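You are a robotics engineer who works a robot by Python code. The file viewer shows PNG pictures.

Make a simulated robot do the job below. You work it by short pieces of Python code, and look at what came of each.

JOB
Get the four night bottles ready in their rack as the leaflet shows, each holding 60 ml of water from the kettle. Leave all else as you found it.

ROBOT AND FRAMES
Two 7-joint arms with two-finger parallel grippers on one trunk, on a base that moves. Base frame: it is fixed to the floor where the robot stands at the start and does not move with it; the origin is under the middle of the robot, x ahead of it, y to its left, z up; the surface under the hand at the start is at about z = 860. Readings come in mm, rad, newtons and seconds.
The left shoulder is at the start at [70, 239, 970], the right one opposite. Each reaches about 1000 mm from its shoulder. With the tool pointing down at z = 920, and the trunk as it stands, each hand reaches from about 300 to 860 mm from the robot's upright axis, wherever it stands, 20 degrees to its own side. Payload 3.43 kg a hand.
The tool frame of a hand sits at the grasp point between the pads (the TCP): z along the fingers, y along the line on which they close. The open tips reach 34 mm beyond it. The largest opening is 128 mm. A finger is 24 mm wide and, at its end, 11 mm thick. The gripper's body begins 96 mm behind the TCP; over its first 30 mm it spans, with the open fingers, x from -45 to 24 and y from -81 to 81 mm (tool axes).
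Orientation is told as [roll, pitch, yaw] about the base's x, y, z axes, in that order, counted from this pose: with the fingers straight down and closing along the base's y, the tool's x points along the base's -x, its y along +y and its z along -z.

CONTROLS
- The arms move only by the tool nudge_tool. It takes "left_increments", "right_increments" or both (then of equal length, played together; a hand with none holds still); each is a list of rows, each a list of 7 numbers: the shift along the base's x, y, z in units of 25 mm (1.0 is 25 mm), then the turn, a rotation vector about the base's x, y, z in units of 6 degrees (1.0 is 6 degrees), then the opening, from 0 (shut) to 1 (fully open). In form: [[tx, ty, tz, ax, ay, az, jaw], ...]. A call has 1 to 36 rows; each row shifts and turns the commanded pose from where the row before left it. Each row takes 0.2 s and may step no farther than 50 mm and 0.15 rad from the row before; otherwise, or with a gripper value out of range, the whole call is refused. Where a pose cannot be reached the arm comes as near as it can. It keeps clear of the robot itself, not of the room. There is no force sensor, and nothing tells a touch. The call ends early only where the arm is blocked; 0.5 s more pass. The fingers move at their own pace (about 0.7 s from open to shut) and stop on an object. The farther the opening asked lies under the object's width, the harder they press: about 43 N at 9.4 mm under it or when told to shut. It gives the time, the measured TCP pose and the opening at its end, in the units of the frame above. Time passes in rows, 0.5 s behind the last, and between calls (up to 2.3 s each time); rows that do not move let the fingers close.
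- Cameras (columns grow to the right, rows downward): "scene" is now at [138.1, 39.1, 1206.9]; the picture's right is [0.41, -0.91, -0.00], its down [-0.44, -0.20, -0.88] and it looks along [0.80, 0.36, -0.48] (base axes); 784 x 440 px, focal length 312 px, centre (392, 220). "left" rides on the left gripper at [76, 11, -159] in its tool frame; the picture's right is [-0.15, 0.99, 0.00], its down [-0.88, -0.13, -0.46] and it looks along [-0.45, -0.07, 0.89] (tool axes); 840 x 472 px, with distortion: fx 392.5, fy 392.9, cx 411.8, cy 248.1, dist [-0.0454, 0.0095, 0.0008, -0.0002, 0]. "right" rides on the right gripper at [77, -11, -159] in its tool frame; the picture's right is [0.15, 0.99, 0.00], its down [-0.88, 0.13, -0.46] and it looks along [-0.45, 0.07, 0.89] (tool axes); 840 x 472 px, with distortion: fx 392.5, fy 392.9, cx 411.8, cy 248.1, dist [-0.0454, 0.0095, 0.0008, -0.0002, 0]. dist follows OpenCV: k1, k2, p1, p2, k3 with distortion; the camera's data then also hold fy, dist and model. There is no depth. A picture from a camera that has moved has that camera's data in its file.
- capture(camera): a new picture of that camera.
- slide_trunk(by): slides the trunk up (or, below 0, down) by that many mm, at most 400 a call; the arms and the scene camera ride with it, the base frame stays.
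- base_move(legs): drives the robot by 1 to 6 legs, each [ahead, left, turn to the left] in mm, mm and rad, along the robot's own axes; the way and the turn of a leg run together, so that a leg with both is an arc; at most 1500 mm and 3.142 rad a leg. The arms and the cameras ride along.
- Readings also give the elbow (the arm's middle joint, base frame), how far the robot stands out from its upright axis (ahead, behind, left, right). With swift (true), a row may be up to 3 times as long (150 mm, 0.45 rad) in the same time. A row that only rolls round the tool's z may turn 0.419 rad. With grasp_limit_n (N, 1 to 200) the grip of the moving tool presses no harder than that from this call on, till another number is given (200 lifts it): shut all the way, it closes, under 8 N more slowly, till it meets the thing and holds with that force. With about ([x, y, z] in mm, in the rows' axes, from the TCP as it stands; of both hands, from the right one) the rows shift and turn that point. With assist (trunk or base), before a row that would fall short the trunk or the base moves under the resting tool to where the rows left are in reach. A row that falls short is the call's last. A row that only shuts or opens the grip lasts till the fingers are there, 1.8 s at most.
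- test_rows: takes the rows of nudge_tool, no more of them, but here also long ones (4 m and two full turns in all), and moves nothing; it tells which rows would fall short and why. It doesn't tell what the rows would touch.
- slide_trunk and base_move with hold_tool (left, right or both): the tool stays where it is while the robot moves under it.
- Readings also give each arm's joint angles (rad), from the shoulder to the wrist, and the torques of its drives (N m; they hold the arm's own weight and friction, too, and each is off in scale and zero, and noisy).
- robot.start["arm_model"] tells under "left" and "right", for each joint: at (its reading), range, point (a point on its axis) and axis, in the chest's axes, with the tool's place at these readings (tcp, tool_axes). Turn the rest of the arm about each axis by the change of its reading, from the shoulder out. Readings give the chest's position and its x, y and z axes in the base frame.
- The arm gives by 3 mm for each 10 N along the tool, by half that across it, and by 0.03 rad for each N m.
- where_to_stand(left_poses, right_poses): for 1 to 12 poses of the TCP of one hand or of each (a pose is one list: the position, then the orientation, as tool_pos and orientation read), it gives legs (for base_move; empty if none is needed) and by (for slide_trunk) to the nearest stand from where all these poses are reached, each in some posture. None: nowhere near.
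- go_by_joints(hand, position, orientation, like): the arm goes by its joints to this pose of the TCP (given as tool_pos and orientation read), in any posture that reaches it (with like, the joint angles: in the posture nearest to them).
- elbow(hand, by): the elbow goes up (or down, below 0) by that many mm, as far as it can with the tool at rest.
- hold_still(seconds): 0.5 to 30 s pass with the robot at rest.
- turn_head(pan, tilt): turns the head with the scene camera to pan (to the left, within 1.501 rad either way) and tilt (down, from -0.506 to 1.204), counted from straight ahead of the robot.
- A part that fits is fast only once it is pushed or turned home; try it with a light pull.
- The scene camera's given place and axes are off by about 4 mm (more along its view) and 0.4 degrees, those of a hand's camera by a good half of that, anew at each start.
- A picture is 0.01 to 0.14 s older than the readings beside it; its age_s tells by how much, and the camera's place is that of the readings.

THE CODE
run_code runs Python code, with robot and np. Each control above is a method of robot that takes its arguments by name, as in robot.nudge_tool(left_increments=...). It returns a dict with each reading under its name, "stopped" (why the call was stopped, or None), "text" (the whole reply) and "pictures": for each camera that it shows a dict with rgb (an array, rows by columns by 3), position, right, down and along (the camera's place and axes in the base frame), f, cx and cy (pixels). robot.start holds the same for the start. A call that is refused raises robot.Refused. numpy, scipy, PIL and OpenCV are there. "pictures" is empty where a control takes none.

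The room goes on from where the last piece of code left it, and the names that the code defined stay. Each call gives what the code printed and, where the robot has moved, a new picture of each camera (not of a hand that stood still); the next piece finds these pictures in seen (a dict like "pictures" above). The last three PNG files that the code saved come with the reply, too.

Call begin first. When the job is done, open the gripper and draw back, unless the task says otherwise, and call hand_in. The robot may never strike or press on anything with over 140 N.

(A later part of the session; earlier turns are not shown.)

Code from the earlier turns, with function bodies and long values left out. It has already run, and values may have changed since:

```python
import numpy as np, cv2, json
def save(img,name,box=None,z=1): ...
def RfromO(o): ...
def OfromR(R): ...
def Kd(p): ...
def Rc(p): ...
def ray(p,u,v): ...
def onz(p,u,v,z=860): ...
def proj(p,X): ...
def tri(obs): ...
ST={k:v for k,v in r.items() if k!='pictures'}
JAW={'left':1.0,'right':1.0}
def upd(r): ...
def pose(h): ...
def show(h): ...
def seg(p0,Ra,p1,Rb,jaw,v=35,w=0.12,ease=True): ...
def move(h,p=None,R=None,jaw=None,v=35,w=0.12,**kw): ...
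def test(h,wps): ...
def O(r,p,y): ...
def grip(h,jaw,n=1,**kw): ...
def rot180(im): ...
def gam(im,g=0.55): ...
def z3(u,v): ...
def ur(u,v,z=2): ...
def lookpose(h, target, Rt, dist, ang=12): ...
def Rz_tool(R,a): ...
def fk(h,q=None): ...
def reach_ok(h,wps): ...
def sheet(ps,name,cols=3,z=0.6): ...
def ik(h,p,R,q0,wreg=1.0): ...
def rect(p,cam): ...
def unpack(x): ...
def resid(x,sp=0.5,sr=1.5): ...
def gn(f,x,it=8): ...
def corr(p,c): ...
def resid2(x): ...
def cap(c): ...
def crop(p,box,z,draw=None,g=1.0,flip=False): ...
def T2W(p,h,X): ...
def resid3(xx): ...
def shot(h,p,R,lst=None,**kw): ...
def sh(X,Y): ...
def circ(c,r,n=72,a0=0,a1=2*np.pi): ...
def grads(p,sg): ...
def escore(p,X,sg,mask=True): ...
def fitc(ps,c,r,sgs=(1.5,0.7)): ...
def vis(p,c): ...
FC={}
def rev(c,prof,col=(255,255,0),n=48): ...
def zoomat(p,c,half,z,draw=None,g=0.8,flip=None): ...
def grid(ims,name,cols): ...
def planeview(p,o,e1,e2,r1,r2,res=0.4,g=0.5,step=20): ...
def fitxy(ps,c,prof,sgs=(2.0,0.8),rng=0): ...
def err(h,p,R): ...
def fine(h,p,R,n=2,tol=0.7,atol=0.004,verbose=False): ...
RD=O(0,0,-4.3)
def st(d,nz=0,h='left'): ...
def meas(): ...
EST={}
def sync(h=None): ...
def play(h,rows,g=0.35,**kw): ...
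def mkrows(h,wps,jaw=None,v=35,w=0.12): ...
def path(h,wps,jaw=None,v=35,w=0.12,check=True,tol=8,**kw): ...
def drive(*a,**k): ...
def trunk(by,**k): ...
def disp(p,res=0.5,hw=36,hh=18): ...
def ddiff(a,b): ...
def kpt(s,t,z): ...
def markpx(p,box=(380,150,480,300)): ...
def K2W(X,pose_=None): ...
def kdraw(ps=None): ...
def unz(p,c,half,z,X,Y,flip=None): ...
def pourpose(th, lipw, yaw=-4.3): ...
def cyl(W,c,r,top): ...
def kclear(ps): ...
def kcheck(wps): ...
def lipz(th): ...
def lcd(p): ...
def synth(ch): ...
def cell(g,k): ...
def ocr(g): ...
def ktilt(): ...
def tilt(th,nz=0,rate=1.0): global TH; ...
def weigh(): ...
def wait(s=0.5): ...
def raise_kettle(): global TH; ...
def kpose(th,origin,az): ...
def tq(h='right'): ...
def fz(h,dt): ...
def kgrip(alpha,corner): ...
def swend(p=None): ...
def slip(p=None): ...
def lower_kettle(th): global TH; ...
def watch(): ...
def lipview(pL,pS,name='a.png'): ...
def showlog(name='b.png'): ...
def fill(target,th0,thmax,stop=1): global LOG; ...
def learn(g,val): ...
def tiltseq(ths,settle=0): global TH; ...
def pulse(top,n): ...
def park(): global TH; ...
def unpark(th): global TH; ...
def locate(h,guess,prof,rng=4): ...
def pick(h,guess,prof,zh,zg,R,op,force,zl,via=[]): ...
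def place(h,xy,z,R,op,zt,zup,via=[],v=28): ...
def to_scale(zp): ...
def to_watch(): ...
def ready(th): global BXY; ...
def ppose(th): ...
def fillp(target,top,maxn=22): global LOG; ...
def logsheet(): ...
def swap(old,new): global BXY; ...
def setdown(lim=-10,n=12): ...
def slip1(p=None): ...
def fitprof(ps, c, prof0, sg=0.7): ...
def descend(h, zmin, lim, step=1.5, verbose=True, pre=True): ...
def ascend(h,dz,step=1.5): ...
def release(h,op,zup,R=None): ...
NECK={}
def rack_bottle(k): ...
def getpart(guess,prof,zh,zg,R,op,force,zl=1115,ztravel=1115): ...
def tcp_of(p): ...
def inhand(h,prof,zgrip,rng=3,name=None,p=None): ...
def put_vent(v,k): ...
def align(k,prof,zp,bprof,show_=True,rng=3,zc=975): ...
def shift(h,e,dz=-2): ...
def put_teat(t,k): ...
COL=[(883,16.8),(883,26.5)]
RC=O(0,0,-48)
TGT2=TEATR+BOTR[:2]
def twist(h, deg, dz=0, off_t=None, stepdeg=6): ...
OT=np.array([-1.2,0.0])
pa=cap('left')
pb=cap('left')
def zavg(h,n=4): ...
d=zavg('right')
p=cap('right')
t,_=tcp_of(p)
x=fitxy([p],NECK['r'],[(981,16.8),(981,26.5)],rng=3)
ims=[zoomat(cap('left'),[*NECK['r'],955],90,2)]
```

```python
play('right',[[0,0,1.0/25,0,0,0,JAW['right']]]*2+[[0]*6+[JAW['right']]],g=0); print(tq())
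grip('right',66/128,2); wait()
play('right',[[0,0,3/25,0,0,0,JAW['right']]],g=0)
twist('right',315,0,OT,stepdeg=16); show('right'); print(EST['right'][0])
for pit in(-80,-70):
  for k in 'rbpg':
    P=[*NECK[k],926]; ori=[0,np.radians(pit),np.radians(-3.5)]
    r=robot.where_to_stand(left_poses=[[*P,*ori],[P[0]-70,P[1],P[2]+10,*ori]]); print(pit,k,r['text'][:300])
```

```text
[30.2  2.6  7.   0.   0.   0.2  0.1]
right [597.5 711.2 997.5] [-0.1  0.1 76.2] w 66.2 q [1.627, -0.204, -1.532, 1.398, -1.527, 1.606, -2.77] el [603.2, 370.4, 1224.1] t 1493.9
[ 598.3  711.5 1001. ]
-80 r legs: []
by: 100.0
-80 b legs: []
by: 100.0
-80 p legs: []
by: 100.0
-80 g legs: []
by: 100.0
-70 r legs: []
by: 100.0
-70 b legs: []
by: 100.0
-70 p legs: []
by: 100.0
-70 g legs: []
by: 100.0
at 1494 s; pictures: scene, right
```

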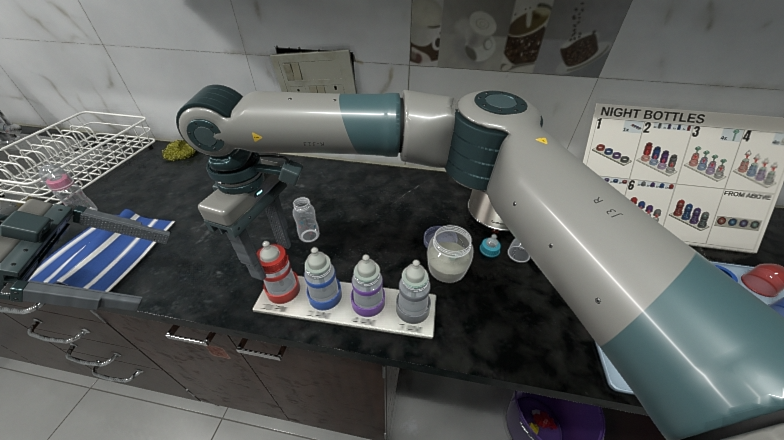

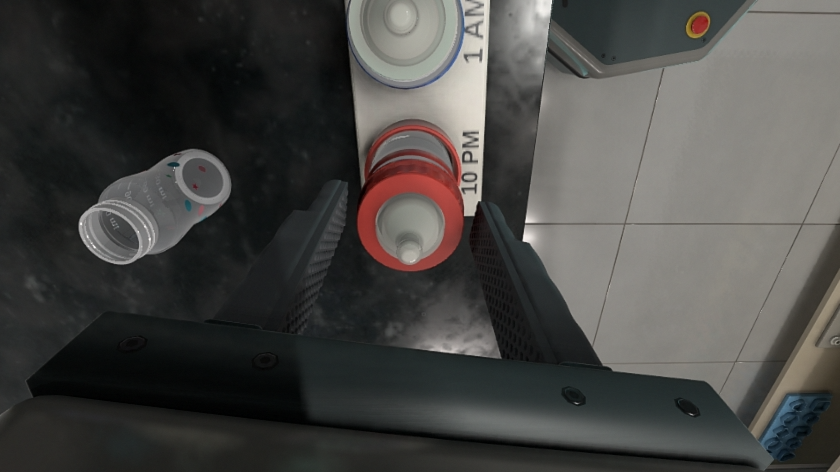

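```python
path('right',[([598,711,1015],None,6)])
trunk(110); sync(); show('left'); show('right')
RH=O(0,-72,-3.5); AH=RH[:,2]; print(RH)
PH=np.array([*NECK['r'],926.])
t=test('left',[([470,860,1100],O(0,-62,-50)),([470,740,1060],O(0,-70,-15)),(PH-100*AH+[0,0,10],RH),(PH,RH)])
```

```text
left [ 526.6  901.2 1130.4] [ -0.3 -55.1 -71.8] w 127.9 q [1.71, 1.623, -1.822, 1.918, 2.459, -1.094, -1.351] el [127.9, 1116.3, 1302.9] t 1497.4
right [ 596.7  709.9 1121.4] [-0.3  0.1 76.1] w 66.2 q [1.642, -0.201, -1.52, 1.403, -1.515, 1.618, -2.763] el [608.5, 369.4, 1342.4] t 1497.4
[[-0.3  0.1  0.9]
 [ 0.   1.  -0.1]
 [-1.   0.  -0.3]]
left hand would fall short: row 2, 3, 4 (row 2: joint 4 at its end (1 is at the shoulder); short by 77.0 mm and 0.367 rad; another posture of the arm reaches the last pose; with assist the robot looks for a place from which the rows are in reach)
at 1497 s; pictures: scene, right, left
```

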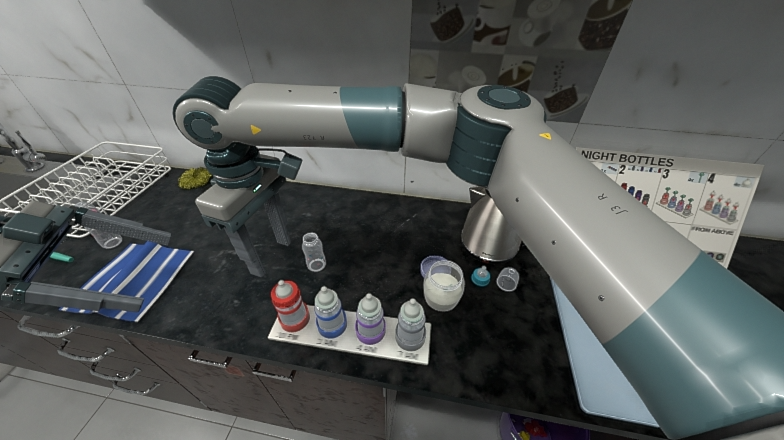

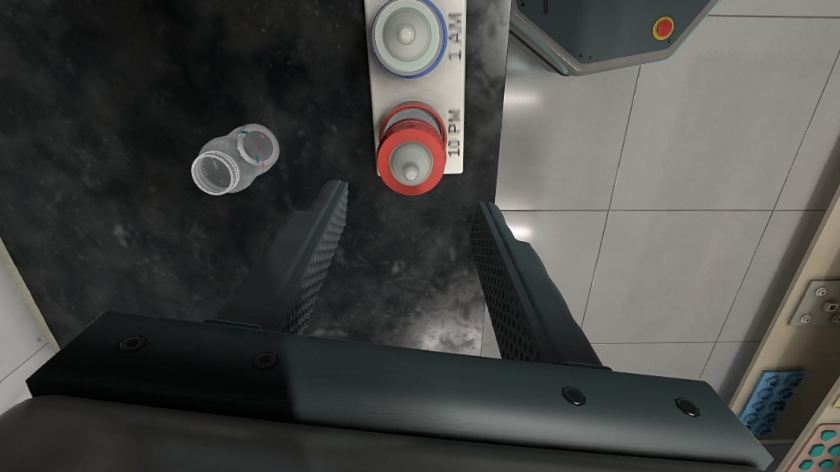

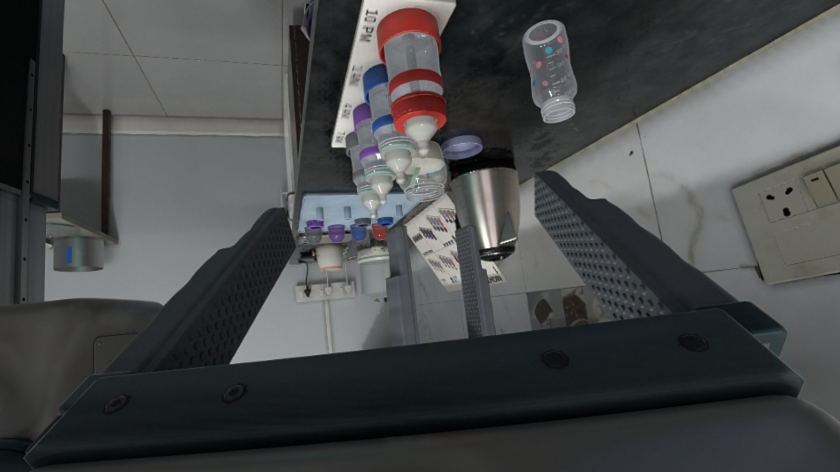

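```python
path('right',[([597,710,1121],O(0,0,35),20),([597,710,1121],RD,20)],w=0.14)
upd(robot.slide_trunk(by=-110,hold_tool='right')); sync(); show('right'); show('left')
path('right',[([585,380,1095],RD,30)])
show('right')
```

```text
right [ 596.2  710.2 1121.8] [ 0.   0.1 -4.3] w 66.2 q [1.806, -0.215, -1.421, 1.318, -1.372, 1.717, -1.403] el [593.5, 369.8, 1304.6] t 1502.9
left [ 525.6  900.8 1020.8] [ -0.3 -55.2 -72. ] w 127.9 q [1.761, 1.623, -1.874, 1.915, 2.457, -1.094, -1.353] el [129.4, 1113.0, 1196.8] t 1502.9
right [ 586.3  378.7 1095.8] [ 0.1  0.  -4.3] w 66.2 q [1.733, 0.567, -1.368, 2.143, -1.299, 1.733, -1.354] el [597.9, 44.7, 1270.6] t 1506.0
at 1506 s; pictures: scene, right, left
```

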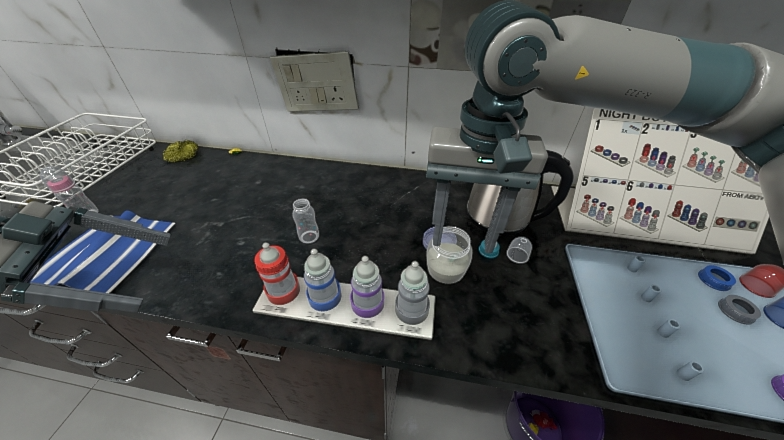

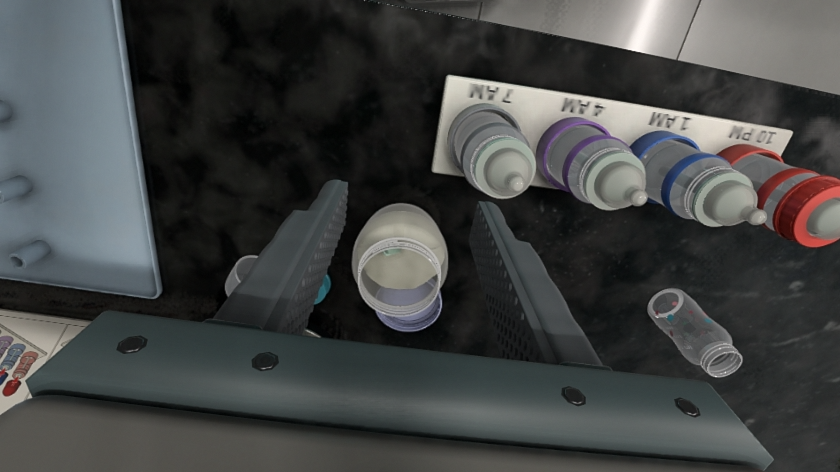

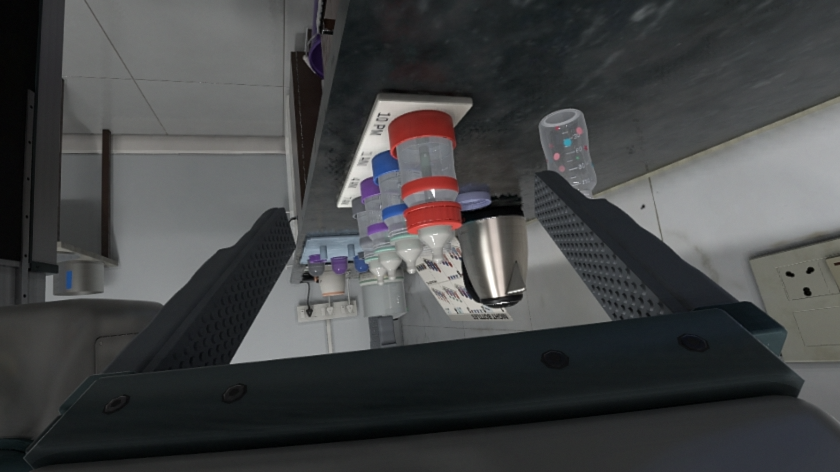

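```python
x,zp,p=getpart(FC['cb'][:2],COL,965,903,RC,68,25,zl=1080,ztravel=1085)
save(zoomat(p,[*x,883],110,3,rev(x,COL)),'a.png'); show('right')
```

```text
locate [ 725.3 -202.9] shift [-0.7 -0.5]
  gripped 52.5 [ 726.2 -202.7  902.5]
right [ 725.3 -201.2 1079.6] [  0.   -0.1 -48. ] w 52.5 q [1.644, 1.278, -1.34, 1.204, -1.66, 1.855, -2.292] el [398.7, -174.7, 1224.4] t 1518.6
at 1519 s; pictures: scene, right, a.png
```

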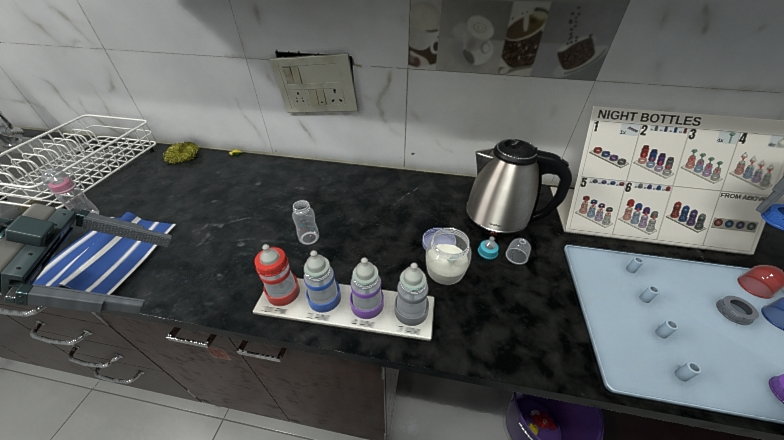

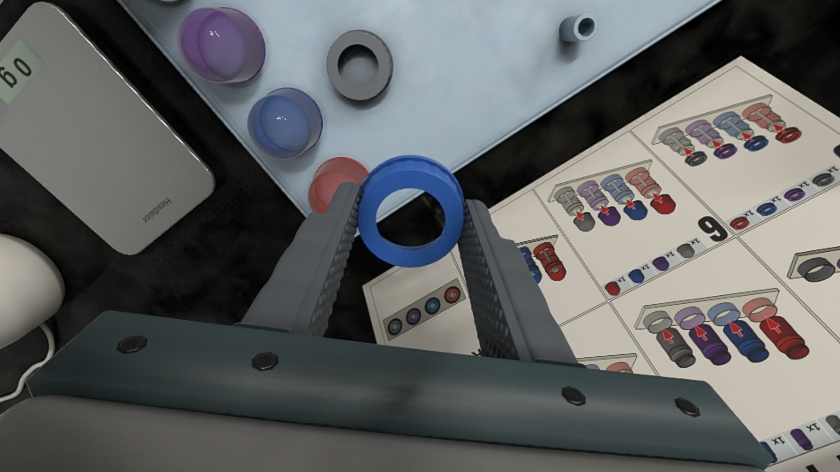

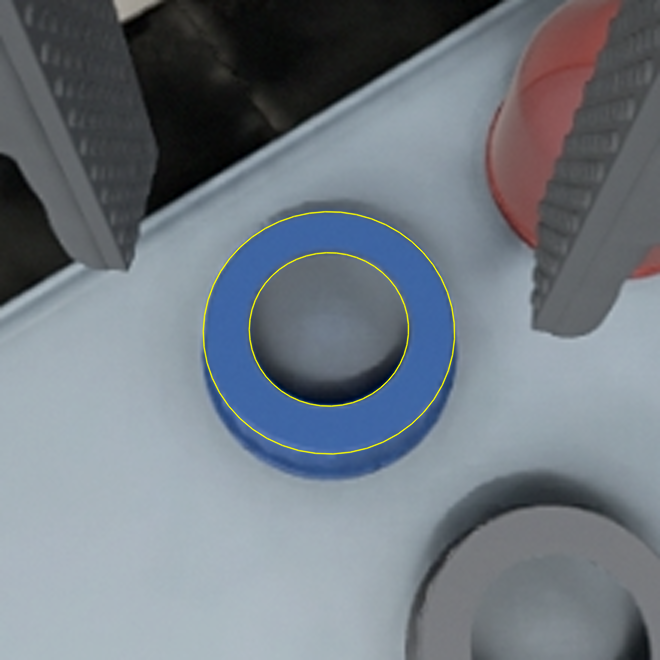

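```python
def overbottle(k,prof,zp,bprof,z1=1040,z2=1021,zt=1095):
    path('right',[([585,100,zt],O(0,0,-20),30),([585,380,zt],RD,30)])
    off=inhand('right',prof,zp); tgt=NECK[k]-off
    path('right',[([*tgt,zt],RD,25),([*tgt,z1],RD,10)])
    e=align(k,prof,zp,bprof,zc=985,show_=False)
    if np.abs(e).max()>4: raise RuntimeError('far off')
    shift('right',e*0.7,-2); p=EST['right'][0]
    path('right',[([*p[:2],z2],RD,6)])
    return align(k,prof,zp,bprof,zc=985)
e=overbottle('b',COL,zp,TGT2); show('right')
```

```text
in hand [-0.7 -0.6]
  in hand [-0.7 -0.7]
  bottle [594.3 622.7] bottle less part [-0.7  1.3]
  in hand [-0.7 -0.7]
  bottle [593.7 622.6] bottle less part [0.5 1. ]
right [ 595.   622.5 1020.7] [ 0.  -0.1 -4.4] w 52.5 q [1.621, 0.002, -1.489, 1.686, -1.515, 1.644, -1.281] el [627.5, 283.6, 1228.7] t 1532.3
at 1532 s; pictures: scene, right, a.png
```

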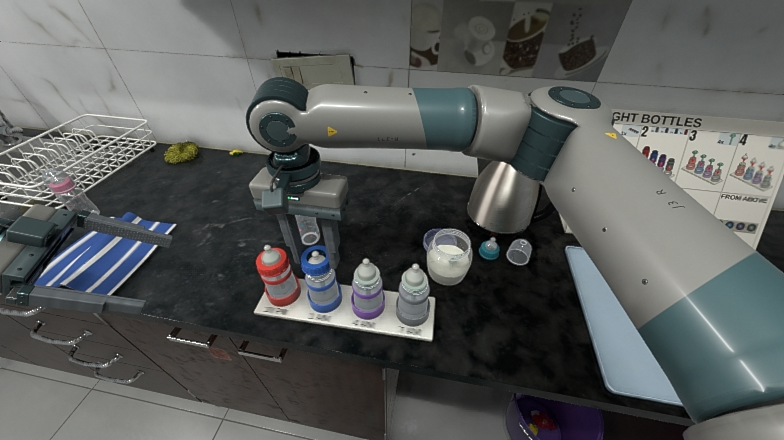

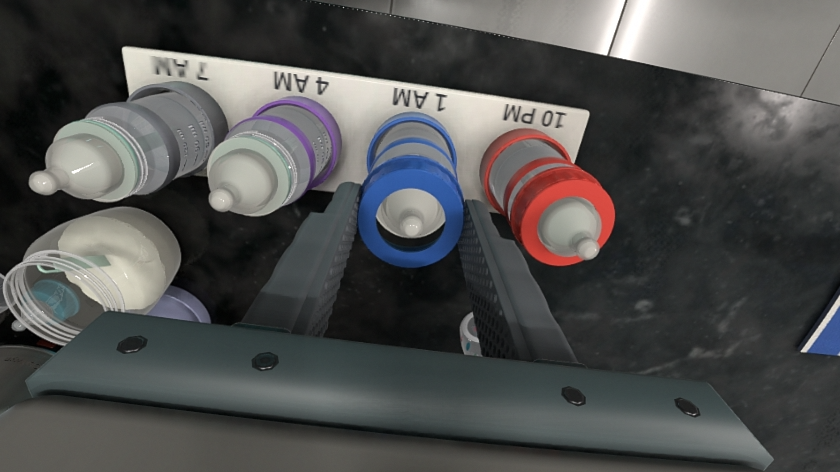

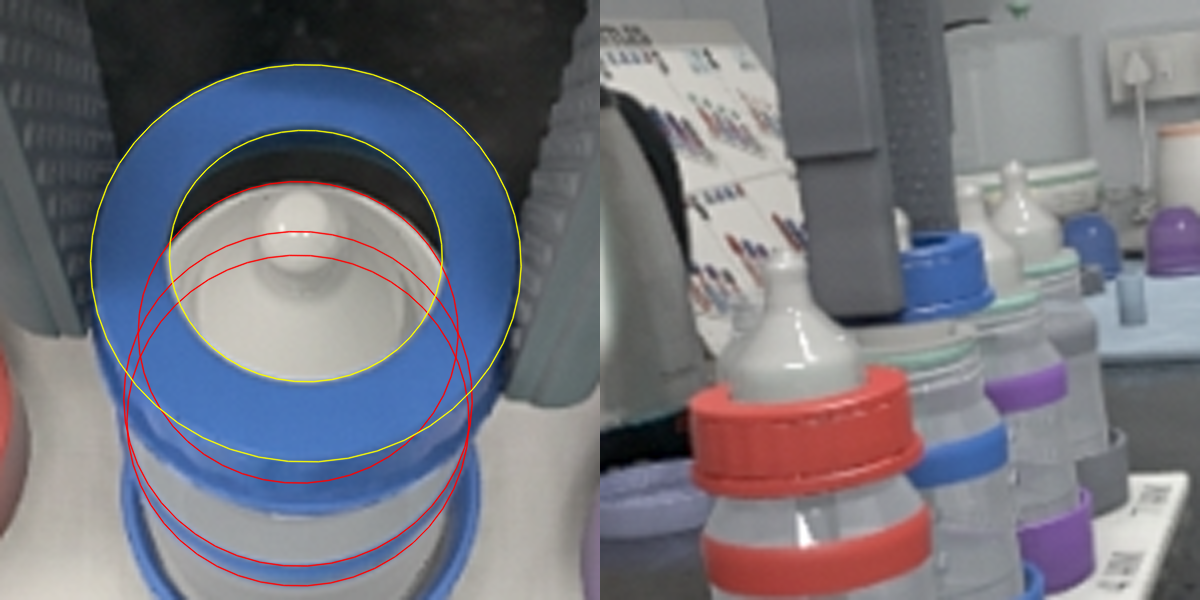

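```python
def startcollar(k,e,ot):
    shift('right',e*0.7,-2)
    e=align(k,COL,zp,TGT2,zc=985,show_=False)
    shift('right',e*0.5,-1)
    f=descend('right',994,10,step=1.5)
    zc=pose('right')[0][2]
    if zc-zp>103: raise RuntimeError('stopped high: %.1f'%(zc-zp))
    ims=[zoomat(cap('scene'),[*NECK[k],950],50,4)]
    for i in range(5):
        twist('right',-46,-0.45,ot); print('   cmd z %.1f'%EST['right'][0][2],pose('right')[0],'q7 %.2f'%ST['right_joint angles'][6],tq())
        ims.append(zoomat(cap('left'),[*NECK[k],955],50,4))
        if abs(tq()[6])>0.5: break
    grid(ims,'a.png',3)
startcollar('b',e,np.array([0.8,0.]))
```

```text
in hand [-0.7 -0.6]
  bottle [594.4 622.9] bottle less part [ 0.7 -0.4]
  cmd z, read z, N: 1014.9/1013.5/-0.8 1013.4/1014.7/1.0 1011.9/1011.8/0.4 1010.4/1010.2/-0.3 1008.9/1009.2/0.2 1007.4/1006.7/0.1 1005.9/1005.8/0.6 1004.4/1003.8/-1.3 1002.9/1003.7/1.6 1001.4/1003.7/6.8 999.9/1004.1/14.3
   cmd z 999.4 [ 594.9  623.2 1003.1] q7 -0.48 [29.2  0.3  5.8  1.1 -0.1 -0.1  0.1]
   cmd z 999.0 [ 593.2  622.1 1001.6] q7 0.32 [27.4 -0.5  6.5  0.7 -0.2 -0.5  0. ]
   cmd z 998.5 [ 592.9  623.8 1001.6] q7 1.12 [28.3  0.3  6.1  0.3 -0.1 -0.2  0.1]
   cmd z 998.1 [ 592.6  623.6 1000.5] q7 1.93 [28.6 -0.4  6.3  0.6 -0.1 -0.1  0.1]
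   cmd z 997.6 [ 593.3  624.5 1001.2] q7 2.72 [27.2  0.   4.9  0.3 -0.3 -0.1  0.1]
at 1554 s; pictures: scene, right, a.png
```

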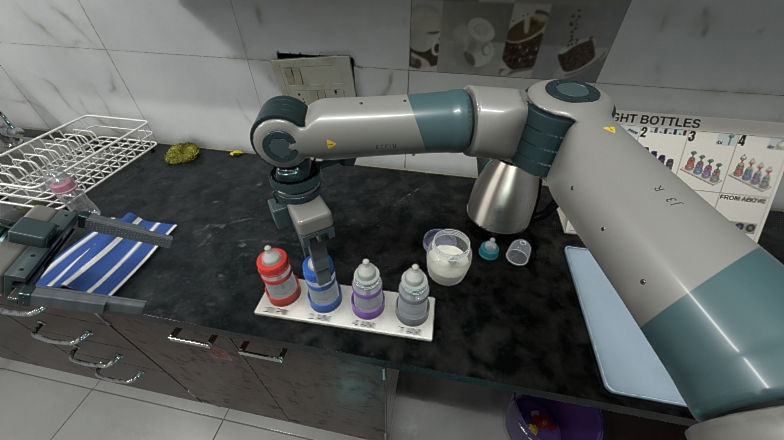

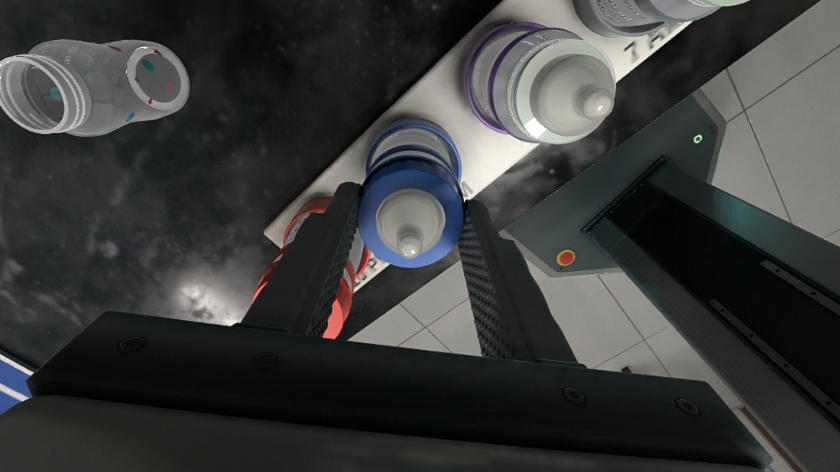

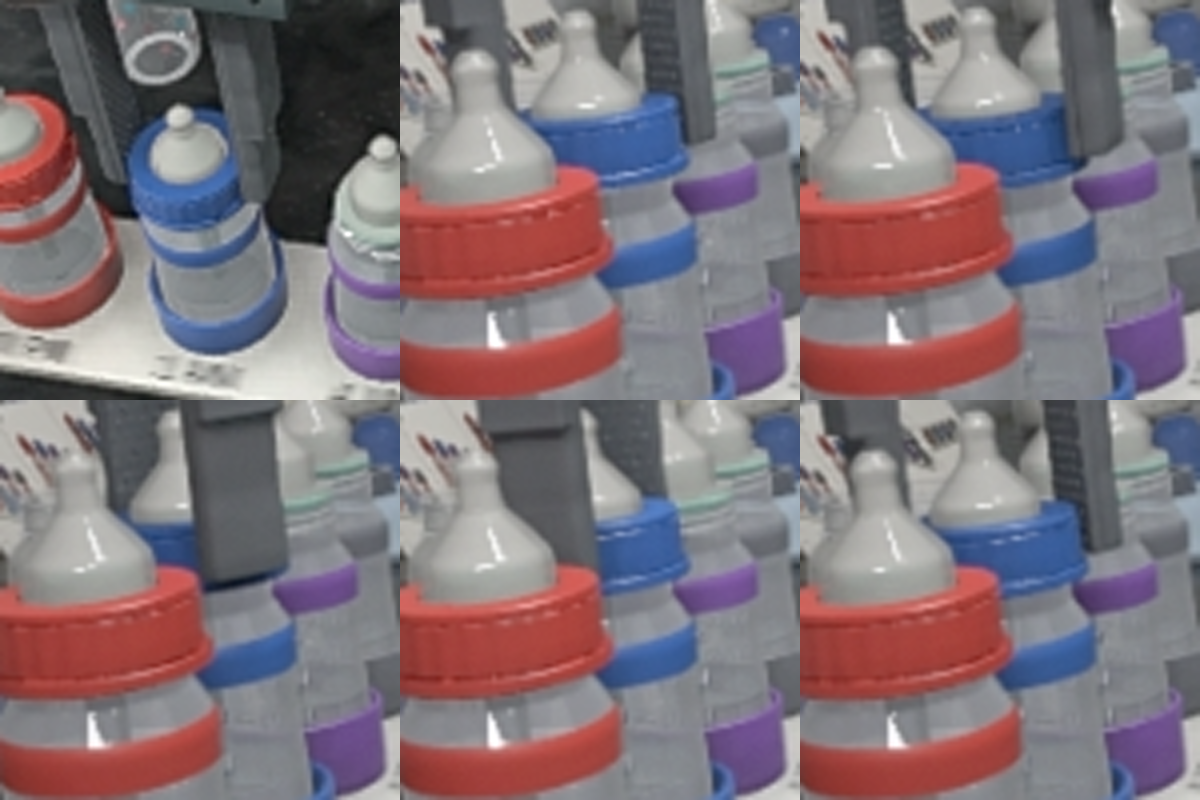

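```python
def leave(zup=1095,op=66):
    play('right',[[0,0,1.3/25,0,0,0,JAW['right']]]*2+[[0]*6+[JAW['right']]],g=0)
    grip('right',op/128,2); wait(); sync('right'); p,R=EST['right']
    path('right',[([*p[:2],p[2]+12],R,6),([*p[:2],zup],R,18)])
def unwind(yaw=-4.3,q7goal=-1.3):
    # turn the empty hand counter-clockwise till it has this yaw with q7 nearest the goal
    R=EST['right'][1]; y0=np.degrees(np.arctan2(-R[1,0],-R[0,0])); q=ST['right_joint angles'][6]
    d=min([yaw-y0+360*n for n in(-1,0,1)],key=lambda d:abs(q-np.radians(d)-q7goal))
    twist('right',d,0,None,stepdeg=18)
leave(); unwind(); show('right')
path('right',[([585,380,1095],RD,30),([560,100,1085],O(0,0,-20),35),([*FC['cp'][:2],1085],O(0,0,-36),35),([*FC['cp'][:2],975],O(0,0,-36),20)],jaw=68/128)
show('right')
```

```text
right [ 593.6  624.5 1094.7] [-0.2 -0.1 -4.6] w 66.6 q [1.73, -0.016, -1.398, 1.632, -1.407, 1.73, -1.29] el [621.6, 289.9, 1274.3] t 1561.0
right [ 495.1 -184.3  977.1] [ -0.3   0.1 -36.2] w 67.6 q [1.517, 1.862, -1.506, 1.96, -1.555, 1.578, -2.313] el [156.5, -215.8, 1210.5] t 1570.2
at 1570 s; pictures: scene, right
```

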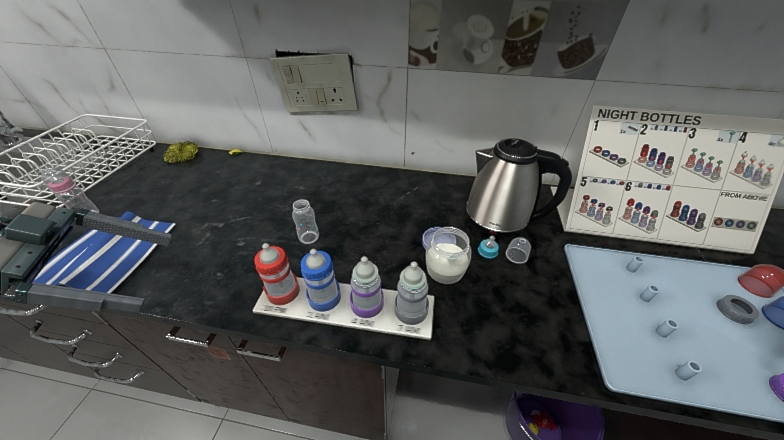

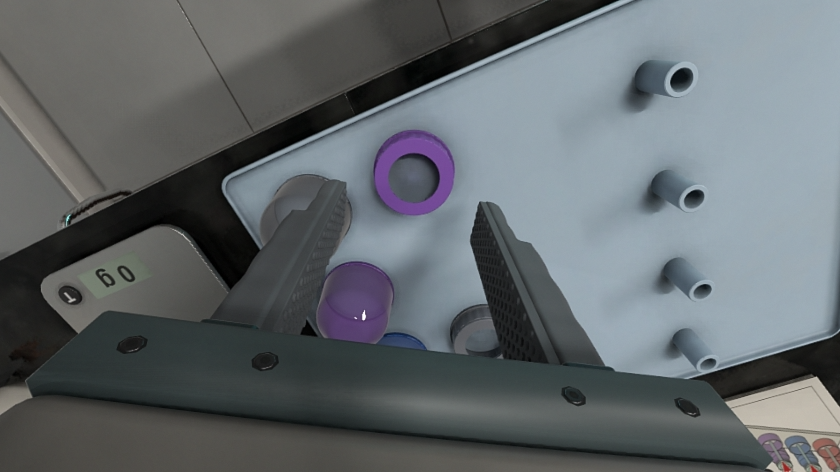

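```python
p=cap('right'); x,_=locate('right',FC['cp'][:2],COL)
from PIL import Image, ImageDraw
def foot(c,yaw,op,z,th=11):
    R=O(0,0,yaw); out=[]
    for s in(1,-1):
        out.append(np.array([np.array([*c[:2],z])+R[:,0]*a+R[:,1]*s*b for a,b in[(-12,op/2),(12,op/2),(12,op/2+th),(-12,op/2+th),(-12,op/2)]]))
    return out
def overlay(p,polys,name,z=2,cols=None):
    im=Image.fromarray(p['rgb']).resize((p['rgb'].shape[1]*z,p['rgb'].shape[0]*z),Image.BICUBIC); d=ImageDraw.Draw(im)
    for i,P in enumerate(polys):
        uv=proj(p,P); d.line([tuple((u+0.5)*z) for u in uv],fill=(255,255,0) if cols is None else cols[i],width=1)
    im.save(name)
overlay(p,foot(x,-48,66,869)+foot(x,-36,66,869),'a.png',cols=[(255,255,0)]*2+[(255,0,0)]*2)
```

```text
  locate [ 495.7 -183.4] shift [-0.5 -0.6]
at 1570 s; pictures: a.png
```

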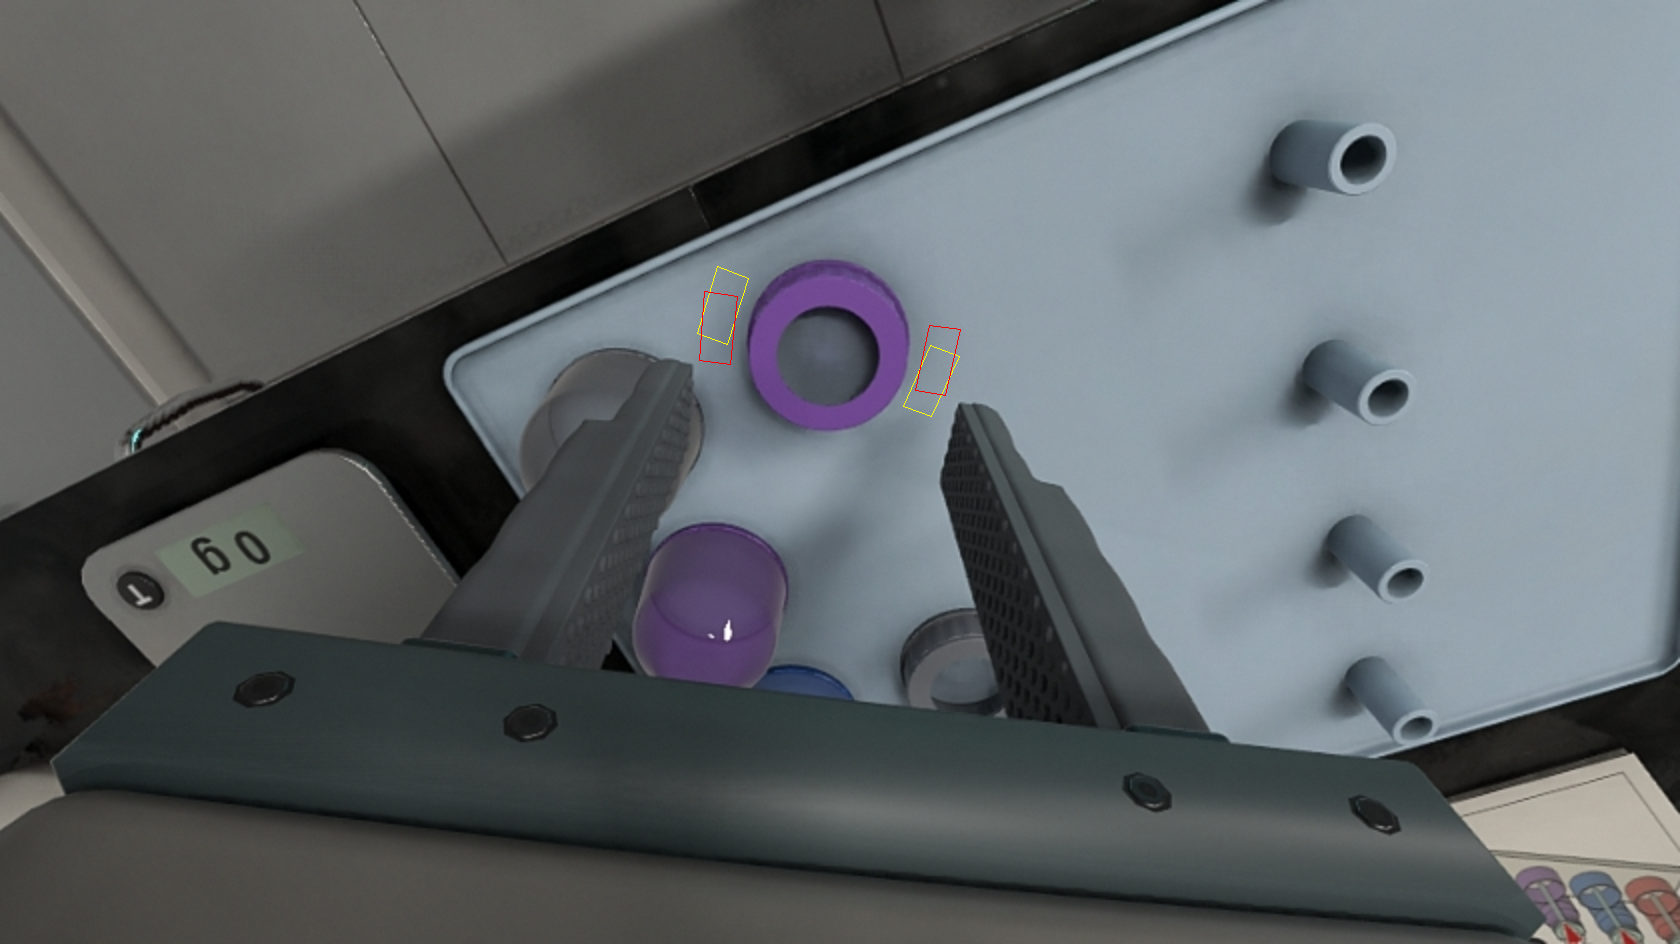

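```python
x,zp,p=pick('right',x,COL,965,903,O(0,0,-46),66,25,1080)
save(zoomat(cap('right'),pose('right')[0]+[0,0,-20],110,3),'b.png')
e=overbottle('p',COL,zp,TGT2); show('right')
```

```text
locate [ 494.9 -183.2] shift [-0.8  0.3]
  gripped 52.3 [ 494.  -184.5  903.3]
  in hand [ 0.7 -0.8]
  in hand [ 0.8 -0.8]
  bottle [585.5 532. ] bottle less part [-1.2 -0.7]
  in hand [ 0.7 -0.8]
  bottle [586.3 532.6] bottle less part [0.4 0.3]
right [ 584.4  532.8 1020.6] [ 0.1  0.1 -4.4] w 52.3 q [1.639, 0.206, -1.494, 1.929, -1.478, 1.63, -1.241] el [635.9, 195.1, 1233.1] t 1590.1
at 1590 s; pictures: scene, right, b.png, a.png
```

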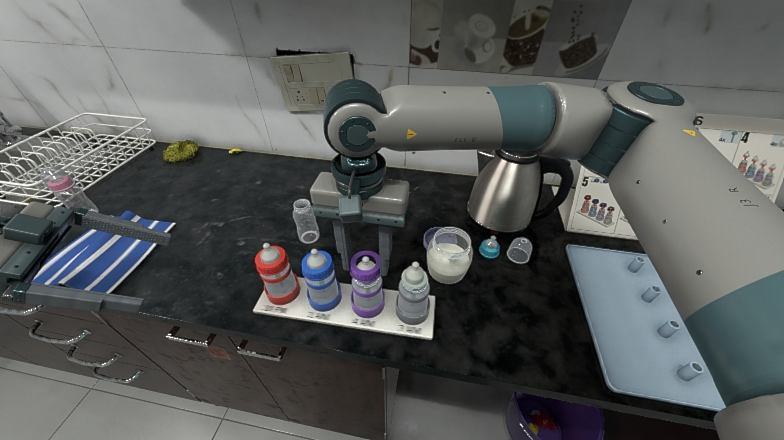

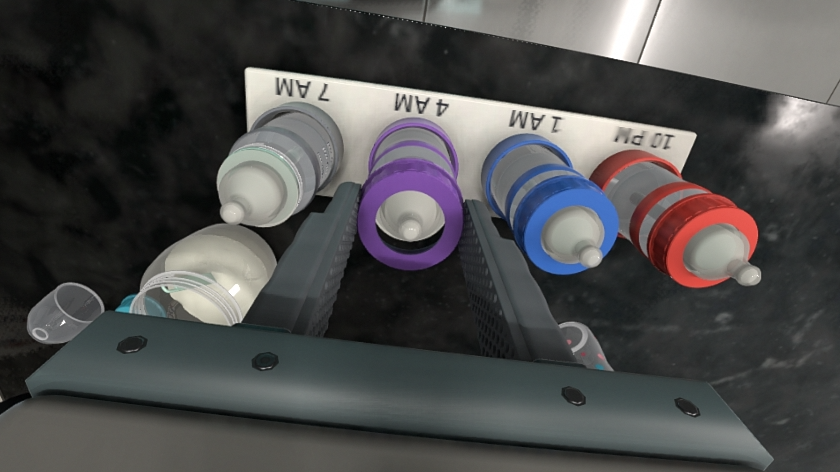

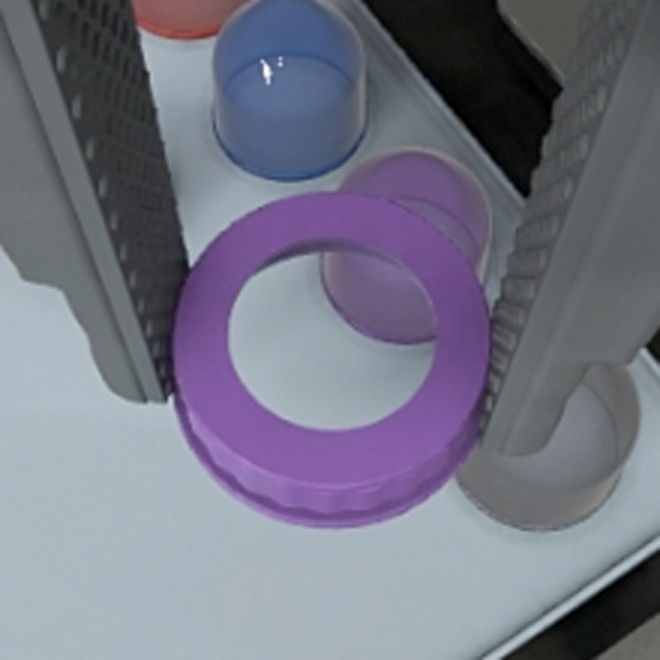

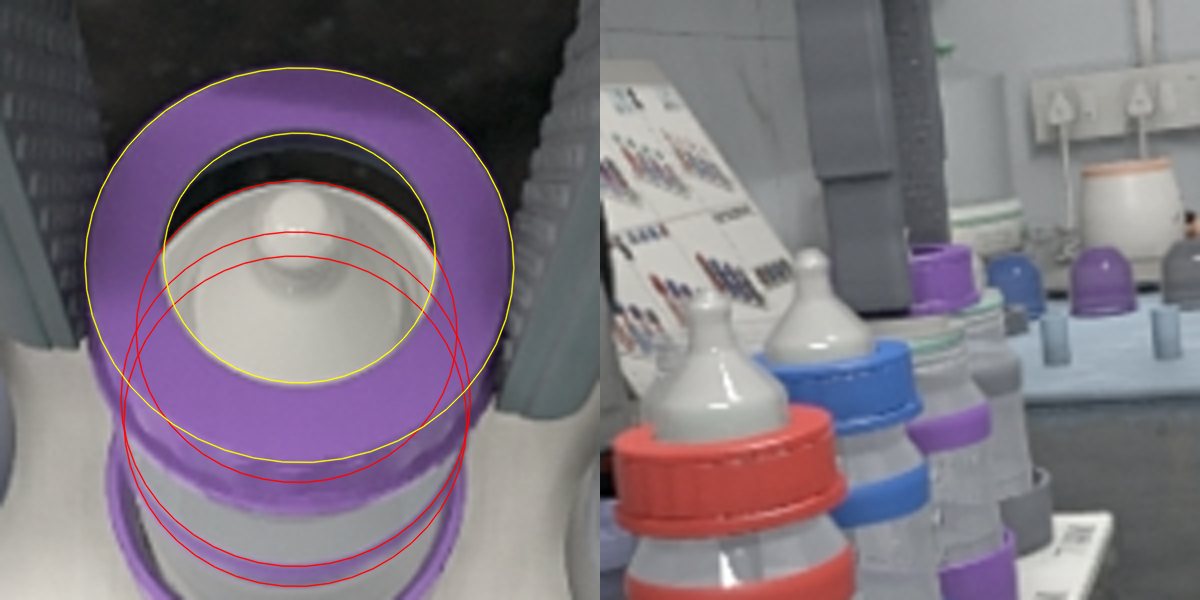

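```python
startcollar('p',e,np.array([-0.5,0.]))
```

```text
in hand [ 0.8 -0.7]
  bottle [586.  533.6] bottle less part [0.3 1.5]
  cmd z, read z, N: 1014.9/1015.1/0.5 1013.4/1014.0/2.2 1011.9/1012.3/0.7 1010.4/1009.8/1.3 1008.9/1008.6/0.2 1007.4/1007.0/0.6 1005.9/1007.0/1.2 1004.4/1002.9/-1.0 1002.9/1004.1/4.1 1001.4/1004.1/8.6 999.9/1004.0/14.5
   cmd z 999.4 [ 585.8  533.  1002.2] q7 -0.45 [27.8 -0.9  5.5  0.9  0.1 -0.2  0. ]
   cmd z 999.0 [ 586.6  533.7 1001.8] q7 0.35 [28.2 -0.5  5.6  0.4  0.2  0.2  0.1]
   cmd z 998.5 [ 586.6  533.7 1001.3] q7 1.15 [27.4 -0.1  5.9  0.2 -0.1 -0.1  0.1]
   cmd z 998.1 [ 587.3  532.4 1001.8] q7 1.96 [25.7 -0.9  4.4  0.8  0.5  0.1  0.1]
   cmd z 997.6 [ 587.6  532.6 1001.3] q7 2.75 [25.9 -0.1  5.6 -0.2 -0.  -0.2  0.1]
at 1611 s; pictures: scene, right, a.png
```

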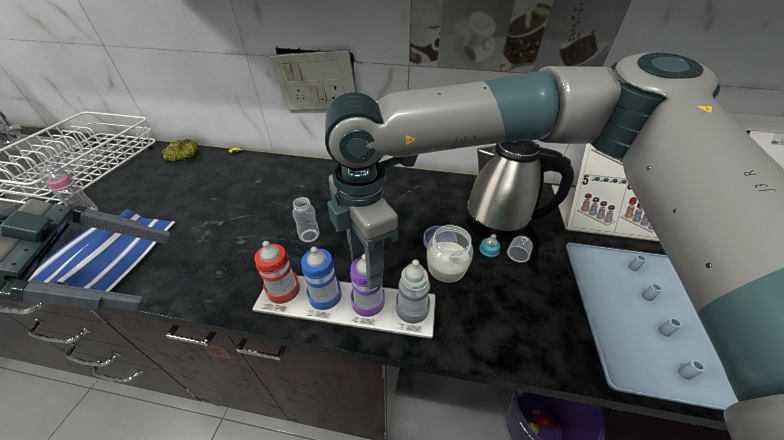

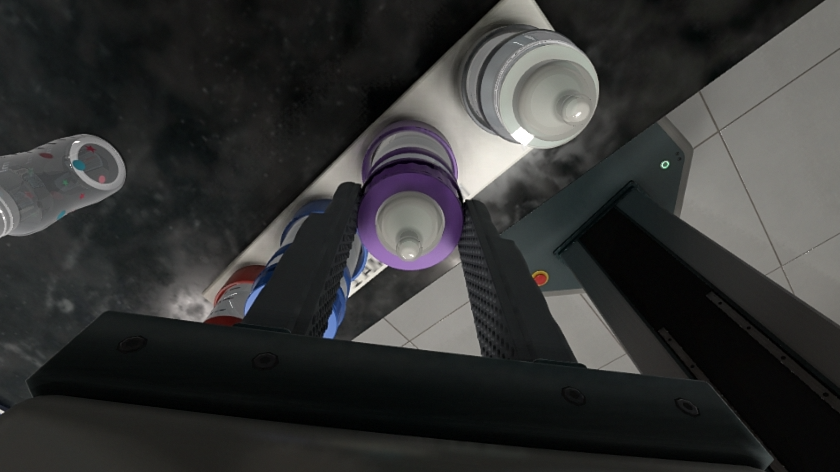

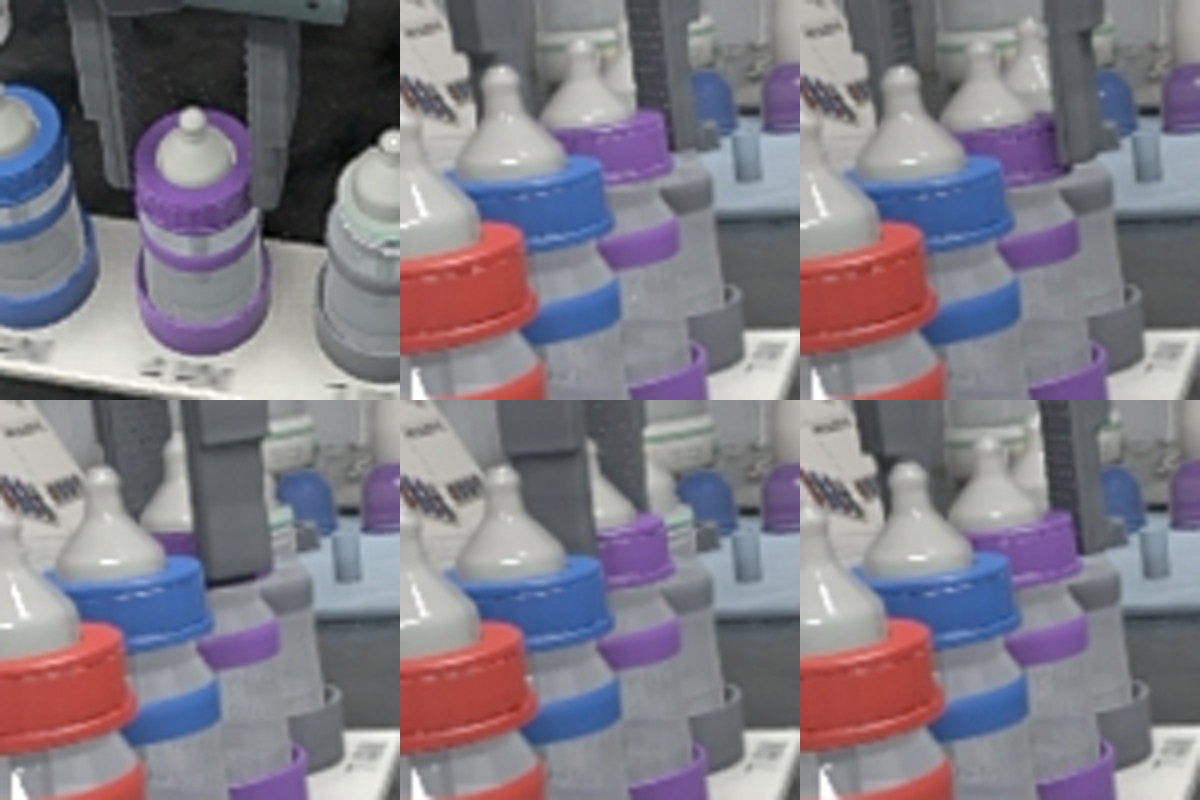

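```python
leave(); unwind(); show('right')
path('right',[([585,380,1095],RD,30)])
x,zp,p=getpart(FC['cg'][:2],COL,965,903,RC,68,25,zl=1080,ztravel=1085)
save(zoomat(p,[*x,883],110,3,rev(x,COL)),'b.png')
e=overbottle('g',COL,zp,TGT2); show('right')
```

```text
right [ 586.4  532.5 1093.1] [ 0.  -0.1 -4.3] w 66.5 q [1.735, 0.192, -1.391, 1.874, -1.358, 1.723, -1.257] el [631.7, 202.2, 1272.3] t 1618.7
  locate [ 648.3 -195.2] shift [-1.6  0.8]
  gripped 52.6 [ 648.9 -194.6  902.9]
  in hand [ 0.2 -0.6]
  in hand [ 0.3 -0.8]
  bottle [583.9 446.5] bottle less part [-0.1 -0.4]
  in hand [ 0.3 -0.9]
  bottle [584.5 447.2] bottle less part [-0.8 -0.3]
right [ 584.1  449.6 1019.5] [-0.3  0.1 -4.4] w 52.6 q [1.627, 0.401, -1.48, 2.093, -1.468, 1.648, -1.267] el [625.5, 116.4, 1230.5] t 1647.6
at 1648 s; pictures: scene, right, b.png, a.png
```

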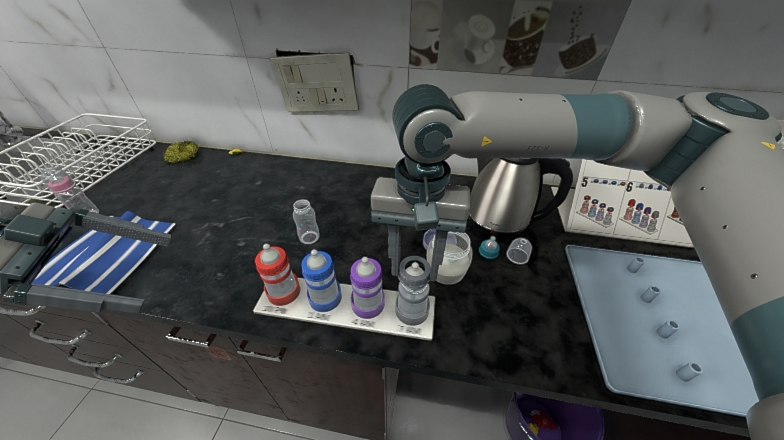

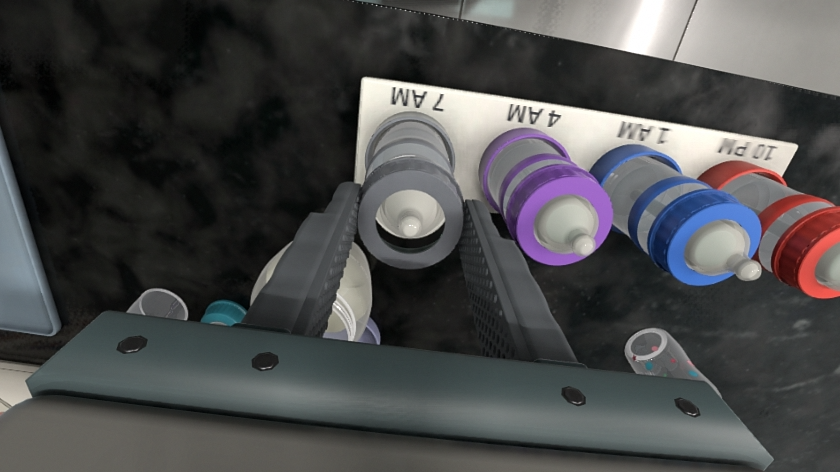

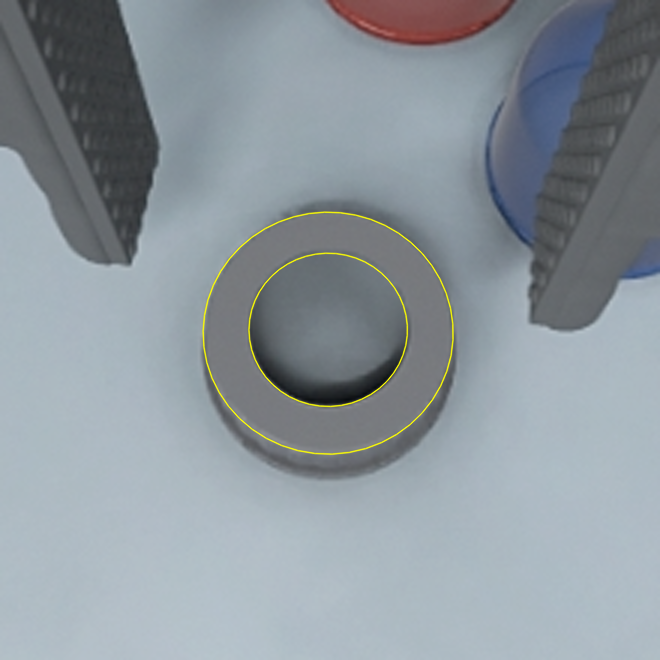

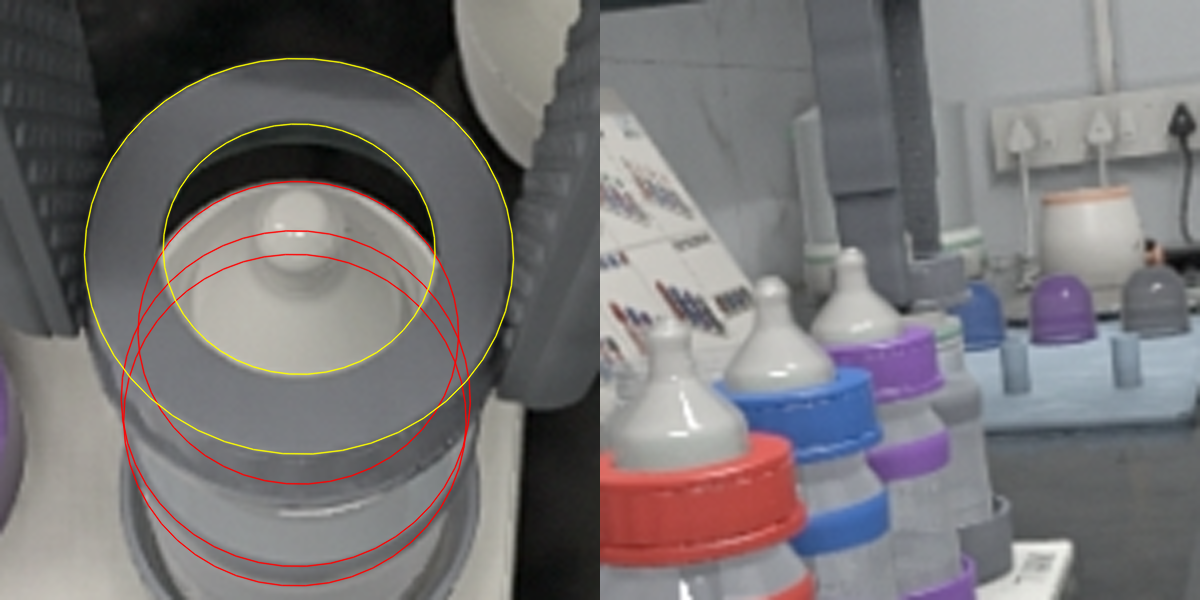

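```python
startcollar('g',e,np.array([0.,0.]))
leave(); unwind(); show('right')
```

```text
in hand [ 0.3 -0.9]
  bottle [583.7 448.1] bottle less part [-0.7  1.1]
  cmd z, read z, N: 1014.4/1014.9/0.2 1012.9/1012.9/2.0 1011.4/1010.9/0.9 1009.9/1009.2/1.0 1008.4/1009.3/0.7 1006.9/1007.0/1.2 1005.4/1004.8/1.8 1003.9/1002.2/-0.7 1002.4/1002.1/6.2 1000.9/1002.1/8.2 999.4/1002.0/13.9
   cmd z 999.0 [ 582.5  447.1 1002.8] q7 -0.47 [27.3 -1.1  5.8  0.1 -0.2 -0.3  0. ]
   cmd z 998.5 [ 582.5  447.  1002.3] q7 0.33 [26.9 -1.   5.6 -0.7 -0.6 -0.3  0. ]
   cmd z 998.1 [ 581.4  448.  1002.8] q7 1.13 [24.4 -0.7  4.6 -0.7 -0.7 -0.5  0.1]
   cmd z 997.6 [ 581.7  449.8 1000.4] q7 1.93 [25.5 -1.4  4.4 -0.9 -0.6 -0.2  0. ]
   cmd z 997.2 [581.7 449.9 999.9] q7 2.73 [24.9 -1.2  4.1 -0.2 -0.3 -0.4  0.1]
right [ 582.5  448.3 1093.3] [-0.2 -0.1 -4.5] w 65.6 q [1.74, 0.394, -1.395, 2.053, -1.323, 1.712, -1.276] el [620.1, 115.6, 1276.4] t 1676.3
at 1676 s; pictures: scene, right, a.png
```

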